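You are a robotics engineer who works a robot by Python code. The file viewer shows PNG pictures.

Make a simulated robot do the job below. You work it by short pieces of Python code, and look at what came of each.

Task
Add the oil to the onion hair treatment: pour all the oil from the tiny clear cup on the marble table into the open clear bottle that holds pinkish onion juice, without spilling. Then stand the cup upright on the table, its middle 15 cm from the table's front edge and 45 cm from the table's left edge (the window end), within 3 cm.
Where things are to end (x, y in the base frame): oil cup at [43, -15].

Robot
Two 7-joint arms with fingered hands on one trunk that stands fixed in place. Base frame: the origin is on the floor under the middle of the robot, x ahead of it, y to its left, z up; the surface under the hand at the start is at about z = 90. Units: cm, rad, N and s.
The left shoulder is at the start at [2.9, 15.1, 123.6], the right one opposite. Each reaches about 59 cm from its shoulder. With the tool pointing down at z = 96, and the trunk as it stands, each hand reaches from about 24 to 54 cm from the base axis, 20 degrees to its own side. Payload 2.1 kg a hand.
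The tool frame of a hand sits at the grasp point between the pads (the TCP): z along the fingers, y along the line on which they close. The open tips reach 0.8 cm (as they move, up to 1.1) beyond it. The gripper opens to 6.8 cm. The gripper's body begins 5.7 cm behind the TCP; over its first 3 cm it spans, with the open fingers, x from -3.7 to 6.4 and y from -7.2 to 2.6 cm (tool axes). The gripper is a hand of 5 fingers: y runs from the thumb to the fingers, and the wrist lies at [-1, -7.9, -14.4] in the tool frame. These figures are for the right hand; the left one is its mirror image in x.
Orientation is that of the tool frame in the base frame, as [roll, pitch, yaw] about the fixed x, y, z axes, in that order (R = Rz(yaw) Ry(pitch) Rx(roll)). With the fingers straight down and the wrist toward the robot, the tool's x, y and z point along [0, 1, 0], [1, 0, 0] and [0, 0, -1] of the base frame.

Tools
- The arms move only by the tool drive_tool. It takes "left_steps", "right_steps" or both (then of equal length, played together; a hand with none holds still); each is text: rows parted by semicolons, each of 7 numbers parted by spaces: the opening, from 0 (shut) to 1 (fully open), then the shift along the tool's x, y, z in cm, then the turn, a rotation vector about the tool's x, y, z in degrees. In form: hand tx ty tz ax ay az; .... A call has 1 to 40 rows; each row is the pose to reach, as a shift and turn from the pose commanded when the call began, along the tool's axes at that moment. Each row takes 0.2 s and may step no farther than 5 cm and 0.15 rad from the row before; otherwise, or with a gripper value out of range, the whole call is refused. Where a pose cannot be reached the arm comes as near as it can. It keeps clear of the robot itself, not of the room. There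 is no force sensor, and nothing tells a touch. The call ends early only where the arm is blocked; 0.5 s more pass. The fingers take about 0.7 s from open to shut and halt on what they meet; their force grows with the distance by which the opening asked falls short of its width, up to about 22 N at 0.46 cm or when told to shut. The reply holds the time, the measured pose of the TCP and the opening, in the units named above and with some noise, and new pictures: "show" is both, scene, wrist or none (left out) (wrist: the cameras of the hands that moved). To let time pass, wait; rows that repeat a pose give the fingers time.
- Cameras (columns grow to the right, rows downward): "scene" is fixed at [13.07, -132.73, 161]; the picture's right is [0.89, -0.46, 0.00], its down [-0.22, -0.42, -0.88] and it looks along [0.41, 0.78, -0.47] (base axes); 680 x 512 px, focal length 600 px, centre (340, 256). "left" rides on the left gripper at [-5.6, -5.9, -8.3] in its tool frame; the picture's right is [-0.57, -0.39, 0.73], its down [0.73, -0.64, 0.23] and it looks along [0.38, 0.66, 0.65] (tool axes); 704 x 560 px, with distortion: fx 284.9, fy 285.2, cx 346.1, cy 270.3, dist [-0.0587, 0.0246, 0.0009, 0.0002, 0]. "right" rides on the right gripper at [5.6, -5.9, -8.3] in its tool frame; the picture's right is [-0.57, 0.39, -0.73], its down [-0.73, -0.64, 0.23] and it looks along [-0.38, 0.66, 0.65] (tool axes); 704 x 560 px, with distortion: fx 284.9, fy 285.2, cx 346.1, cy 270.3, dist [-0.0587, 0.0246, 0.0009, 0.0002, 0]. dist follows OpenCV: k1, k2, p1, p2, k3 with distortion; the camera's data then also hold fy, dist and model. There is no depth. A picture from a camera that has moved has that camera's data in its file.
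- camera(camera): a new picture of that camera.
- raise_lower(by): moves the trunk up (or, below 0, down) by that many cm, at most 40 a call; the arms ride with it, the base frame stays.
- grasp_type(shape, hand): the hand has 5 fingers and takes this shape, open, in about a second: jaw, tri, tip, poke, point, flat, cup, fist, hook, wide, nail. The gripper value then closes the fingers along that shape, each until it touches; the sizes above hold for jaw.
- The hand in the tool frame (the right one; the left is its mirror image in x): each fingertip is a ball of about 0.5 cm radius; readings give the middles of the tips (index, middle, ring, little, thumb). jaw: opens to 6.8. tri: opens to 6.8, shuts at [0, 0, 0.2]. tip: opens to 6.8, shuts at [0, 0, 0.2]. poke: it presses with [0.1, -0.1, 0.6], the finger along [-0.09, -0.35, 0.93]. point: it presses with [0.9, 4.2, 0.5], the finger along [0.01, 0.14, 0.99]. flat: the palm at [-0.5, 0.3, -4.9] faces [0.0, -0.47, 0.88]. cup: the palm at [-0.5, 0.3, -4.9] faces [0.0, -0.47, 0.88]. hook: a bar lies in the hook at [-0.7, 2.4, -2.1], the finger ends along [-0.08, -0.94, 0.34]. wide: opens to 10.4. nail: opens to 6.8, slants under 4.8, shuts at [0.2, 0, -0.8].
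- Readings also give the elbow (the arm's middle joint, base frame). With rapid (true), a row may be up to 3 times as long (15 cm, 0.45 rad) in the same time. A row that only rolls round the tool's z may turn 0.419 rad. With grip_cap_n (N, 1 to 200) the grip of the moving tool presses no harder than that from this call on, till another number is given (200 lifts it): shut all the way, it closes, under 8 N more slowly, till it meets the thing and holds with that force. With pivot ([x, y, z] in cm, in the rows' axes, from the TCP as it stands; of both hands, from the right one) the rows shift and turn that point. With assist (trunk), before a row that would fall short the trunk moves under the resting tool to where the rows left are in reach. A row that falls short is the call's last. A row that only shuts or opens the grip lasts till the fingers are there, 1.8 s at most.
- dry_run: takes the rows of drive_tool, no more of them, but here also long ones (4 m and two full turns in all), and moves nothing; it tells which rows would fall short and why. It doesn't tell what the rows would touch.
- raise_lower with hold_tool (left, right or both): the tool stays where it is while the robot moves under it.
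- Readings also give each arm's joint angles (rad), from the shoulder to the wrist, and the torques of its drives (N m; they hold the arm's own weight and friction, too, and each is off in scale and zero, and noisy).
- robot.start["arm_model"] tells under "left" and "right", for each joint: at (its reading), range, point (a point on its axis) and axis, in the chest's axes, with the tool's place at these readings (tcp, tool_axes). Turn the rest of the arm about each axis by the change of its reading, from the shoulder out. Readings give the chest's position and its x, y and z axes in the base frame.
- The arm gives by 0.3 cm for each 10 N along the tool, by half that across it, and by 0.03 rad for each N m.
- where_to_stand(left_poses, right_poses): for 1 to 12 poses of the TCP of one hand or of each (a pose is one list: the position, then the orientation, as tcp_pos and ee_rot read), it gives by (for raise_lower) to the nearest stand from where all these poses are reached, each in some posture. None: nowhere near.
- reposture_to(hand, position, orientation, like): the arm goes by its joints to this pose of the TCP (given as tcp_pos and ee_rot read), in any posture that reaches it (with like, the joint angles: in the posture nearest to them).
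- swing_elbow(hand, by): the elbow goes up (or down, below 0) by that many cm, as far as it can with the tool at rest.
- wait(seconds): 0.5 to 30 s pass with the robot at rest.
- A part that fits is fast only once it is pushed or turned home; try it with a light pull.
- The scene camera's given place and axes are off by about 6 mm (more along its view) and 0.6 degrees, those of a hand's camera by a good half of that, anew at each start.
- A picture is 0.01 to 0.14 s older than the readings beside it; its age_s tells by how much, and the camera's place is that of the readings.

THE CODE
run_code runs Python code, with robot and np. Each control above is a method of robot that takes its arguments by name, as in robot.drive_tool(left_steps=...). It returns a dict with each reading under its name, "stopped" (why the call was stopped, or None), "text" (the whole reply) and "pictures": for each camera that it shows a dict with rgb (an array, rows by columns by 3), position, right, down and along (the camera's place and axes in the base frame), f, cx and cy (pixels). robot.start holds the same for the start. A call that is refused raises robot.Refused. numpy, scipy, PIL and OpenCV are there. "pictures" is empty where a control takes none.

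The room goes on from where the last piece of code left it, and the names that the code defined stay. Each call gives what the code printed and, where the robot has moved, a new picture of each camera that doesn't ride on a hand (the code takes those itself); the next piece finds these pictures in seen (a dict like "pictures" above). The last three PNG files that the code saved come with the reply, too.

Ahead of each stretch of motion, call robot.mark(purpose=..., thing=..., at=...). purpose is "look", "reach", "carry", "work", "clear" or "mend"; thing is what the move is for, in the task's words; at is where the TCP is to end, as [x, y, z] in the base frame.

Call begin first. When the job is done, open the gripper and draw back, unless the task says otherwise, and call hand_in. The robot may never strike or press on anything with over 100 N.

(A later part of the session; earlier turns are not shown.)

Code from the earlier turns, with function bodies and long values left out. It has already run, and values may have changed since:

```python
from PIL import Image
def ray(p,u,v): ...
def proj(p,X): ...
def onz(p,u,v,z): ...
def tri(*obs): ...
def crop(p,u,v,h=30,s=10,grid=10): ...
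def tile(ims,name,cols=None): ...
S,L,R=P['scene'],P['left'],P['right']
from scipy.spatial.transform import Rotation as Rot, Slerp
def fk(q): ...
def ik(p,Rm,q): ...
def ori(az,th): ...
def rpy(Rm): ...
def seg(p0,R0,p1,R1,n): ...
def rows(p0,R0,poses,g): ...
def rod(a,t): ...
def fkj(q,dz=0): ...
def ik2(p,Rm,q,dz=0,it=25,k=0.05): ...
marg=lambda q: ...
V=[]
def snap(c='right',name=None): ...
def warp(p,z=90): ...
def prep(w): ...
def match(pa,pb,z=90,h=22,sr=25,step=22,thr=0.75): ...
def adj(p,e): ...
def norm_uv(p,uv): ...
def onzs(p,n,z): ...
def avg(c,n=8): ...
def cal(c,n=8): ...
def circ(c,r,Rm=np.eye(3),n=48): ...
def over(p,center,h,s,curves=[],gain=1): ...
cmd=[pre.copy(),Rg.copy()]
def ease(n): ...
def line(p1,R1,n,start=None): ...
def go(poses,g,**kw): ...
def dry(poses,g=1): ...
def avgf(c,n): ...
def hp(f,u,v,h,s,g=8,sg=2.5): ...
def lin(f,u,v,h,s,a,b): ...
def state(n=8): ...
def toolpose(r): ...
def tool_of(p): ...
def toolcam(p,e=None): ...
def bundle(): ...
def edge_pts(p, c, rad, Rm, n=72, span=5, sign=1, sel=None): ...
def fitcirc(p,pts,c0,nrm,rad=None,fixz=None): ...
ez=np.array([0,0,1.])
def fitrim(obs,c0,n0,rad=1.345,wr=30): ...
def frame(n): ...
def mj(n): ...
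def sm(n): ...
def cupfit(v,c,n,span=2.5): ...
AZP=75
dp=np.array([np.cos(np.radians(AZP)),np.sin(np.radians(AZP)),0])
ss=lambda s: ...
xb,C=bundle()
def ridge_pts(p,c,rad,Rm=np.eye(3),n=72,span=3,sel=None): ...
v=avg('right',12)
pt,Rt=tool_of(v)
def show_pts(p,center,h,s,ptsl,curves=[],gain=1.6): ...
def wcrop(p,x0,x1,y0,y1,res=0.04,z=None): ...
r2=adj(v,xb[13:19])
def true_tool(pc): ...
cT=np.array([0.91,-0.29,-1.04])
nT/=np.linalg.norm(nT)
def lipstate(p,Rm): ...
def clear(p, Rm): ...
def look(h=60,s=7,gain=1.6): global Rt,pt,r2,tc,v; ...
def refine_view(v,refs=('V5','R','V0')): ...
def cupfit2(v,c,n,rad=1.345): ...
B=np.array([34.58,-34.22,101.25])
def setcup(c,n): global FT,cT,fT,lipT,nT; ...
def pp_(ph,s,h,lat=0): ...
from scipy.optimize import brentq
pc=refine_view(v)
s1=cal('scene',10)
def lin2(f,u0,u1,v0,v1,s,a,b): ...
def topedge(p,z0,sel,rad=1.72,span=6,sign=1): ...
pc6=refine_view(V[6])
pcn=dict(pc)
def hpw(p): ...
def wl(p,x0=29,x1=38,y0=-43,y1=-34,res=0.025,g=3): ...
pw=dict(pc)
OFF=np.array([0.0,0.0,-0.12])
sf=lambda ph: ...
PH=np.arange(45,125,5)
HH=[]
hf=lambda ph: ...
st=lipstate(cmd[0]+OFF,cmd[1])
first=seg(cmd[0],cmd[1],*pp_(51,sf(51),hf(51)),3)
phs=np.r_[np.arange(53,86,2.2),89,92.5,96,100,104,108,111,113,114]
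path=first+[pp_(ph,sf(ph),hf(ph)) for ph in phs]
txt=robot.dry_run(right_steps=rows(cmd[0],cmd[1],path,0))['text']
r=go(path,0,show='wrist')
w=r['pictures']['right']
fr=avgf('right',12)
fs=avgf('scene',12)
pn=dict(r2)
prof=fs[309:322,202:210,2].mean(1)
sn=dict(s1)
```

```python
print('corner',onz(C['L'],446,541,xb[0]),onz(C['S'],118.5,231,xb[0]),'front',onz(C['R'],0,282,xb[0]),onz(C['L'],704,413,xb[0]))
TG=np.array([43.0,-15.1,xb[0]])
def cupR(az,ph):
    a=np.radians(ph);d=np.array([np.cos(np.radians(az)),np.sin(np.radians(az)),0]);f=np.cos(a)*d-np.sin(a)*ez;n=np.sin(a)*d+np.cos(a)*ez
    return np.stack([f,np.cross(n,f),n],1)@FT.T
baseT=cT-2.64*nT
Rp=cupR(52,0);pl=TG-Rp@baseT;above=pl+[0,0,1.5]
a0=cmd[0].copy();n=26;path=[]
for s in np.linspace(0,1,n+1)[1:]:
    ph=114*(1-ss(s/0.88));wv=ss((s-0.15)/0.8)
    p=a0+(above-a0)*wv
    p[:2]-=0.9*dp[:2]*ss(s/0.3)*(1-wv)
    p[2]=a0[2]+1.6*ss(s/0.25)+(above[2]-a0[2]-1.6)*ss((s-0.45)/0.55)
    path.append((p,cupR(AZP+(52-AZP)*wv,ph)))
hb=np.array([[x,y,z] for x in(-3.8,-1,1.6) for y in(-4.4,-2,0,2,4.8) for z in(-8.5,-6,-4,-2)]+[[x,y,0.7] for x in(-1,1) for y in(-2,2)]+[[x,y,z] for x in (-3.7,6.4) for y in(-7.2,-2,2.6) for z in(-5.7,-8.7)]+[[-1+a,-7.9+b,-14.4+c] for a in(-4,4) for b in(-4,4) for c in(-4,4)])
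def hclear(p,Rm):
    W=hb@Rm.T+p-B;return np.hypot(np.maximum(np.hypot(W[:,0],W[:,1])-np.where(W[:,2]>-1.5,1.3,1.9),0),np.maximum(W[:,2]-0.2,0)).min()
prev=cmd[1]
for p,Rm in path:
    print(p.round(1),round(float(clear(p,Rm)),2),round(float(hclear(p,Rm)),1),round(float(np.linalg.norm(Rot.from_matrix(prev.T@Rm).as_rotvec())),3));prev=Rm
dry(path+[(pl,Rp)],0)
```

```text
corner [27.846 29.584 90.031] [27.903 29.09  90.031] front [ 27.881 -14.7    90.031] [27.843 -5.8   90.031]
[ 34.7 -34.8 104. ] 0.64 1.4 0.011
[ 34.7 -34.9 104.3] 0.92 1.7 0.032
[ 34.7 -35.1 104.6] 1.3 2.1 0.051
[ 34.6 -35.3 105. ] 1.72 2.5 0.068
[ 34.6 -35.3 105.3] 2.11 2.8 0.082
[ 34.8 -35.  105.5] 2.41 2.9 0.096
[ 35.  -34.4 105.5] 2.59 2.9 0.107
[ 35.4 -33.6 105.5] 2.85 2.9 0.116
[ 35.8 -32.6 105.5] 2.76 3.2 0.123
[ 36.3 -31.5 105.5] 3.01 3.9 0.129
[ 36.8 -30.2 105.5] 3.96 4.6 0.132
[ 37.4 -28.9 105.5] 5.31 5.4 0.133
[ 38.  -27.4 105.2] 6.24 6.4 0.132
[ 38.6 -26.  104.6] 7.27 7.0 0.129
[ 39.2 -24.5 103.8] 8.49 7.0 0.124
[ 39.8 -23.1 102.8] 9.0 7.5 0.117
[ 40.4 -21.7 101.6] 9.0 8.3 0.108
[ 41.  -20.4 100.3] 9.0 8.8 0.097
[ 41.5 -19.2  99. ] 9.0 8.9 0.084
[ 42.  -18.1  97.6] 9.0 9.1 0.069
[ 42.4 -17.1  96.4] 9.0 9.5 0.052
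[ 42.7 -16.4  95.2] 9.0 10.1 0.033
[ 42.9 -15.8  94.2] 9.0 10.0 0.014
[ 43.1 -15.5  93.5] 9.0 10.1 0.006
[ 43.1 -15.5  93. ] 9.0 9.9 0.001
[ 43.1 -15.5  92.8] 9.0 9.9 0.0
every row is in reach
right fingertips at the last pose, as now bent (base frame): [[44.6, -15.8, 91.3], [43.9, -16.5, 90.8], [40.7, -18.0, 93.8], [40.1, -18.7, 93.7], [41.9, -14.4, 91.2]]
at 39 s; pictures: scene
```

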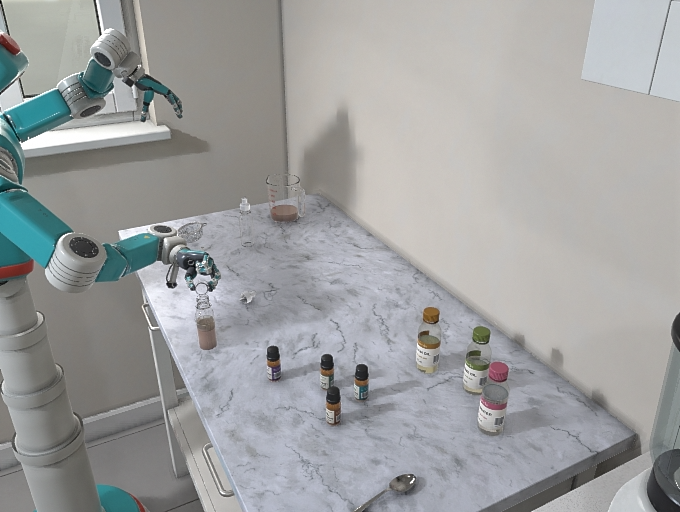

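```python
robot.mark(purpose='carry',thing='tiny clear cup',at=pl.tolist())
r=go(path,0)
look(62,6,1.5)
c,n,e,pts=cupfit2(v,cT,nT,1.37);print(c,n,e,'world',Rt@n,'base',Rt@(c-2.64*n)+pt)
Image.fromarray(v['rgb']).save('r.png')
```

```text
stopped None t 44.8 tcp [43.06, -15.44, 92.8] err [-0.043  0.013  0.014] [ 0.151 -0.005  0.274]
w 1.84 [[0.61, 1.36, 0.27], [-0.43, 1.28, 0.22], [-1.61, -0.47, -4.03], [-2.43, -0.43, -4.43], [0.02, -1.6, 0.17]] q [0.344, 0.346, -0.302, 1.503, 0.157, -0.92, 1.196] elbow [11.33, -21.55, 104.37]
tool-cmd [-0.076  0.043 -0.152]
[ 0.879 -0.282 -1.074] [ 0.476 -0.043 -0.879] 0.010964983851605936 world [-0.059 -0.055  0.997] base [ 43.085 -14.997  91.39 ]
at 45 s; pictures: scene, a.png, r.png
```

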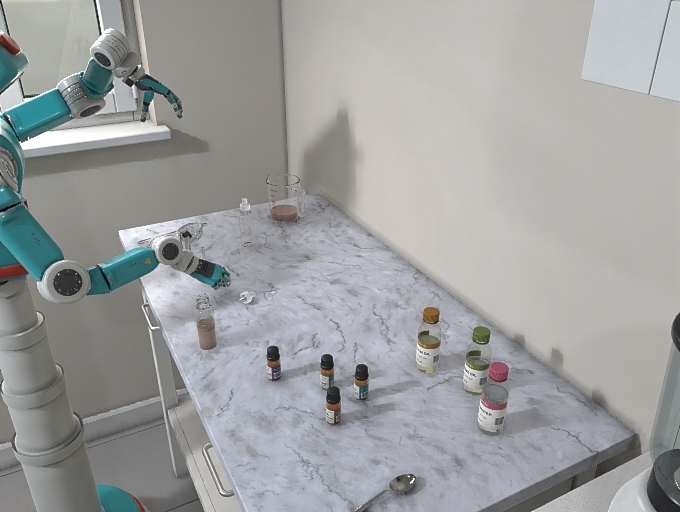

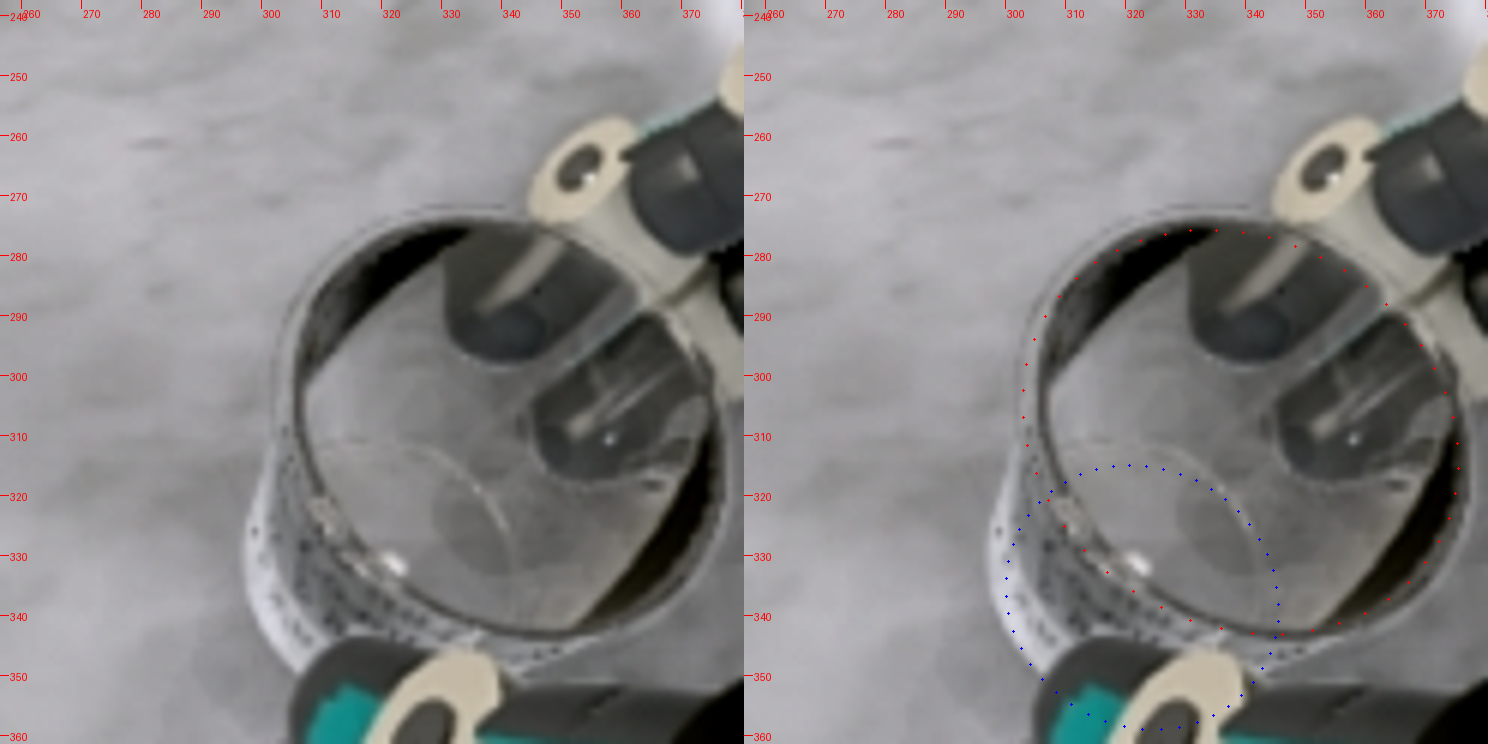

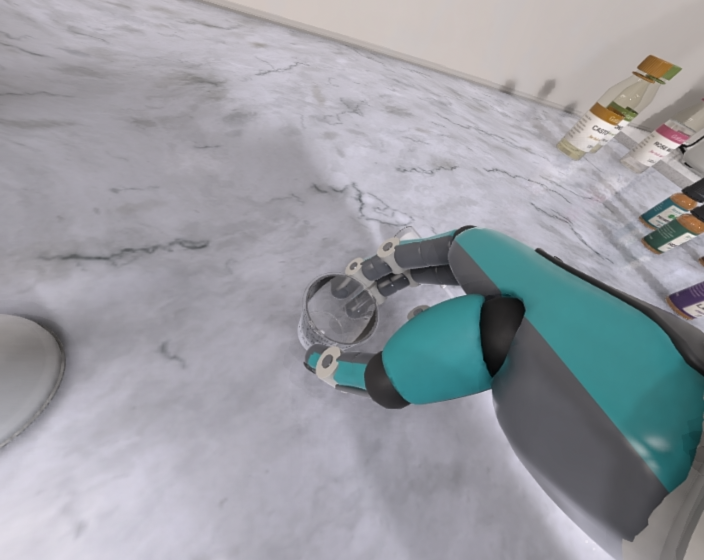

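```python
setcup(c,n);baseT=cT-2.64*nT
Rp=cupR(52,0);pl=TG-Rp@baseT+[0.04,-0.02,0.04]
print(pl,'lowest fingertip',(np.array(r['right_fingertips'])@Rp.T+pl)[:,2].min()-0.5)
robot.mark(purpose='carry',thing='tiny clear cup',at=pl.tolist())
sl=Slerp([0,1],Rot.from_matrix([cmd[1],Rp]));a0=cmd[0].copy()
r=go([(a0+(pl-a0)*s,sl(min(1,1.4*s)).as_matrix()) for s in sm(6)],0)
v=avg('right',6);pt,Rt=tool_of(v);c,n,e,pts=cupfit2(v,cT,nT,1.37);print(c,n,'world',Rt@n,'base',Rt@(c-2.64*n)+pt)
bz=(Rt@(c-2.64*n)+pt)[2]
assert bz<90.3
robot.mark(purpose='clear',thing='tiny clear cup',at=(pl-6*Rp[:,2]+[0,0,10]).tolist())
r=go([(pl,Rp)]*4,[0.36,0.46,0.56,0.62])
v=avg('right',6);r2=adj(v,xb[13:19])
cv=[(circ(TG+[0,0,2.64],1.37),'red'),(circ(TG,1.0),'blue')]
over(r2,TG+[0,0,1.5],70,7,cv,1.4).save('a.png')
```

```text
[ 43.055 -15.464  91.337] lowest fingertip 90.38419719402322
stopped None t 46.5 tcp [43.01, -15.43, 91.41] err [-0.045  0.034  0.073] [0.183 0.105 0.141]
w 1.84 [[0.61, 1.36, 0.27], [-0.43, 1.28, 0.22], [-1.61, -0.47, -4.03], [-2.43, -0.43, -4.43], [0.02, -1.6, 0.17]] q [0.38, 0.325, -0.33, 1.426, 0.124, -0.949, 1.182] elbow [12.3, -21.51, 104.69]
[ 0.814 -0.12  -0.887] [ 0.503 -0.121 -0.856] world [-0.037  0.074  0.997] base [ 43.252 -15.359  89.913]
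stopped None t 48.4 tcp [43.02, -15.43, 91.37] err [-0.035  0.034  0.033] [0.151 0.066 0.056]
w 4.42 [[0.45, 2.51, 0.27], [-0.52, 2.48, 0.36], [-1.6, -0.45, -3.67], [-2.43, -0.47, -4.11], [-0.04, -2.59, 0.23]] q [0.38, 0.325, -0.33, 1.426, 0.124, -0.948, 1.183] elbow [11.98, -21.28, 104.47]
at 48 s; pictures: scene, a.png
```

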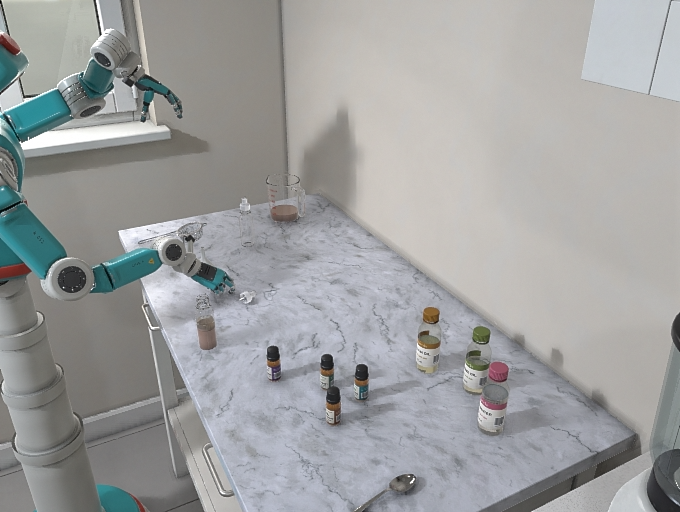

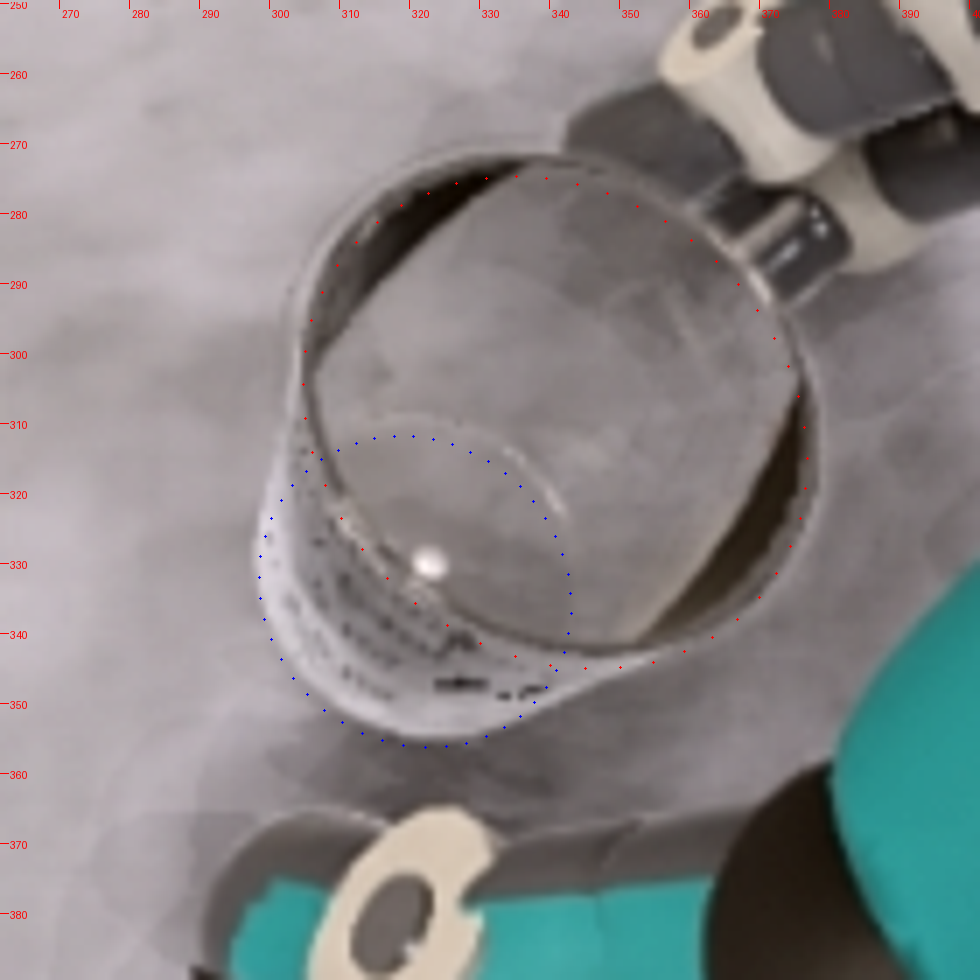

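```python
end=pl-6*Rp[:,2]+[0,0,12]
robot.mark(purpose='clear',thing='tiny clear cup',at=end.tolist())
n=10;path=[(pl+(end-pl)*s,Rp) for s in sm(n)]
r=go(path,np.interp(np.arange(n),[0,2,7],[0.62,0.66,1]))
v=avg('right',8);r2=adj(v,xb[13:19]);s1=cal('scene',10);l1=cal('left',8)
Image.fromarray(v['rgb']).save('r.png')
tile([over(r2,TG+[0,0,1.5],36,7,cv,1.4),over(l1,TG+[0,0,1.5],36,7,cv,1.4),over(s1,TG+[0,0,1.5],18,14,cv,1.4)],'a.png')
A=Image.fromarray(S['rgb']).crop((120,160,530,512));Bq=Image.fromarray(s1['rgb']).crop((120,160,530,512))
tile([A.resize((820,704),Image.BICUBIC),Bq.resize((820,704),Image.BICUBIC)],'b.png')
```

```text
stopped None t 50.6 tcp [41.36, -17.86, 108.57] err [-0.115 -0.006 -0.038] [0.151 0.066 0.056]
w 6.37 [[0.67, 3.7, 0.22], [-0.63, 3.86, 0.36], [-1.6, -0.45, -3.67], [-2.43, -0.47, -4.11], [0.0, -3.81, 0.07]] q [0.614, 0.496, -0.192, 1.944, 0.393, -1.656, 1.154] elbow [15.56, -25.11, 108.77]
at 51 s; pictures: scene, r.png, a.png, b.png
```

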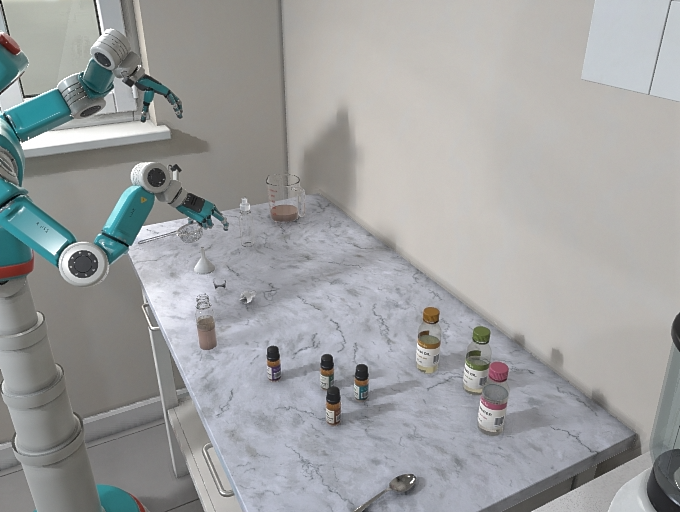

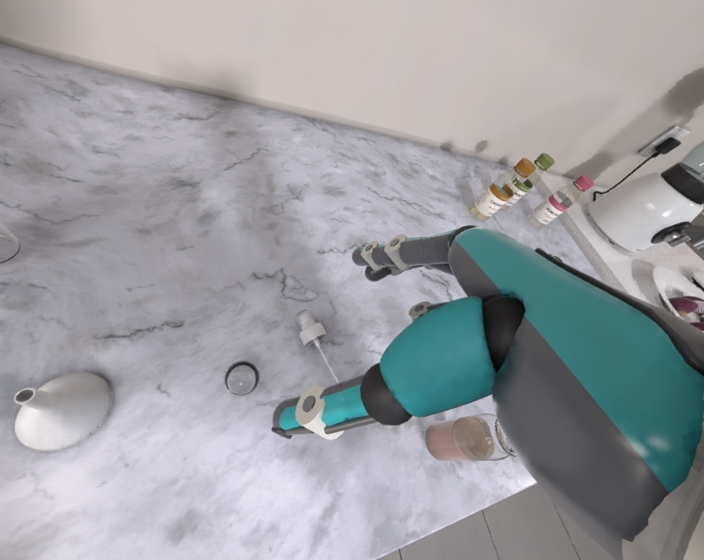

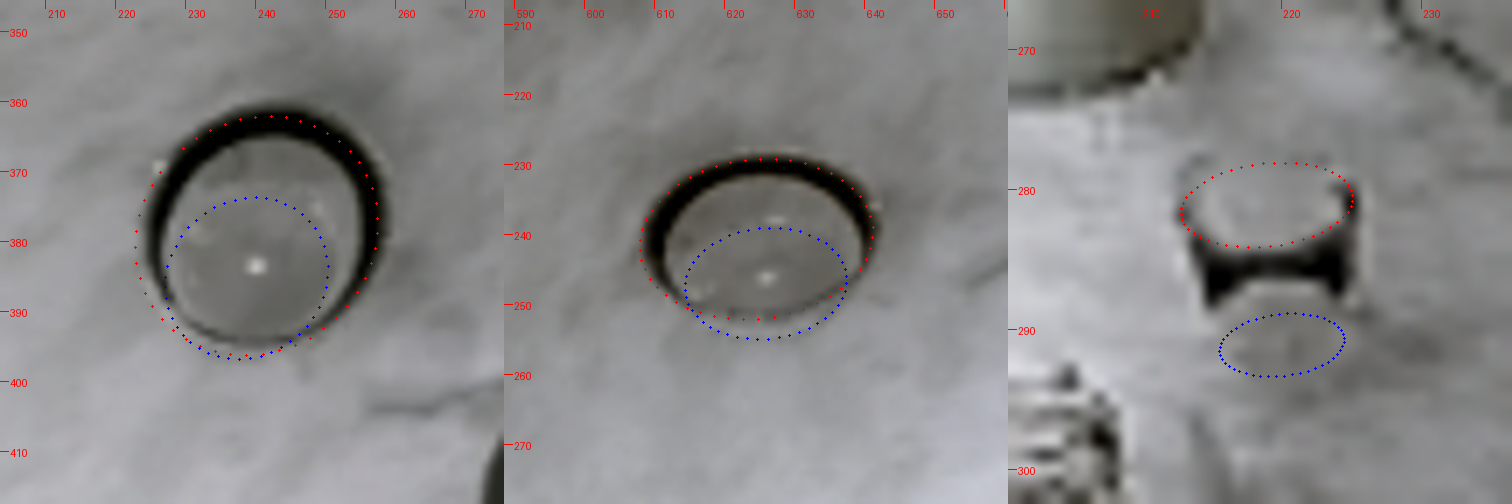

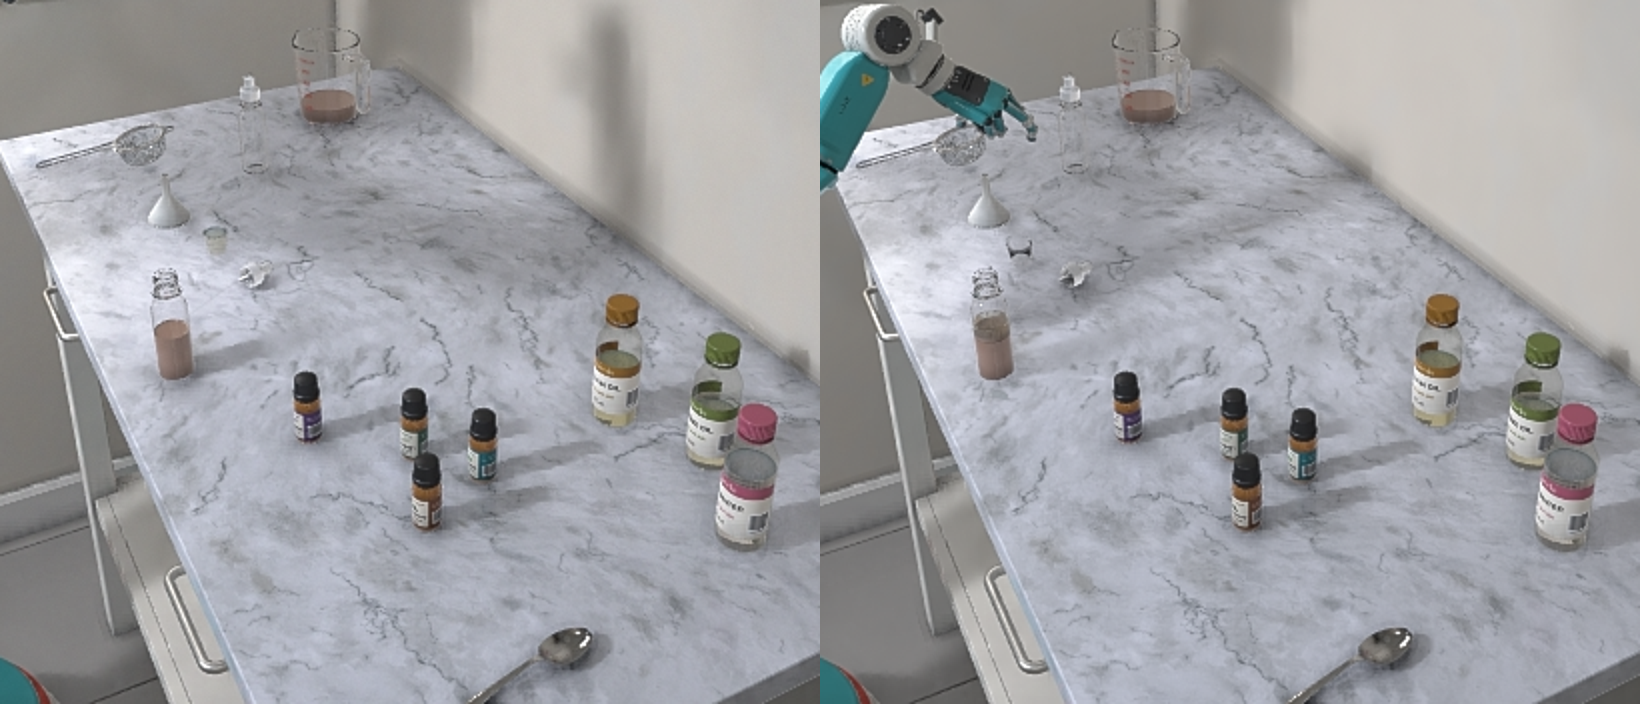

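Request:
hand_in()

```text
Handed in.
```

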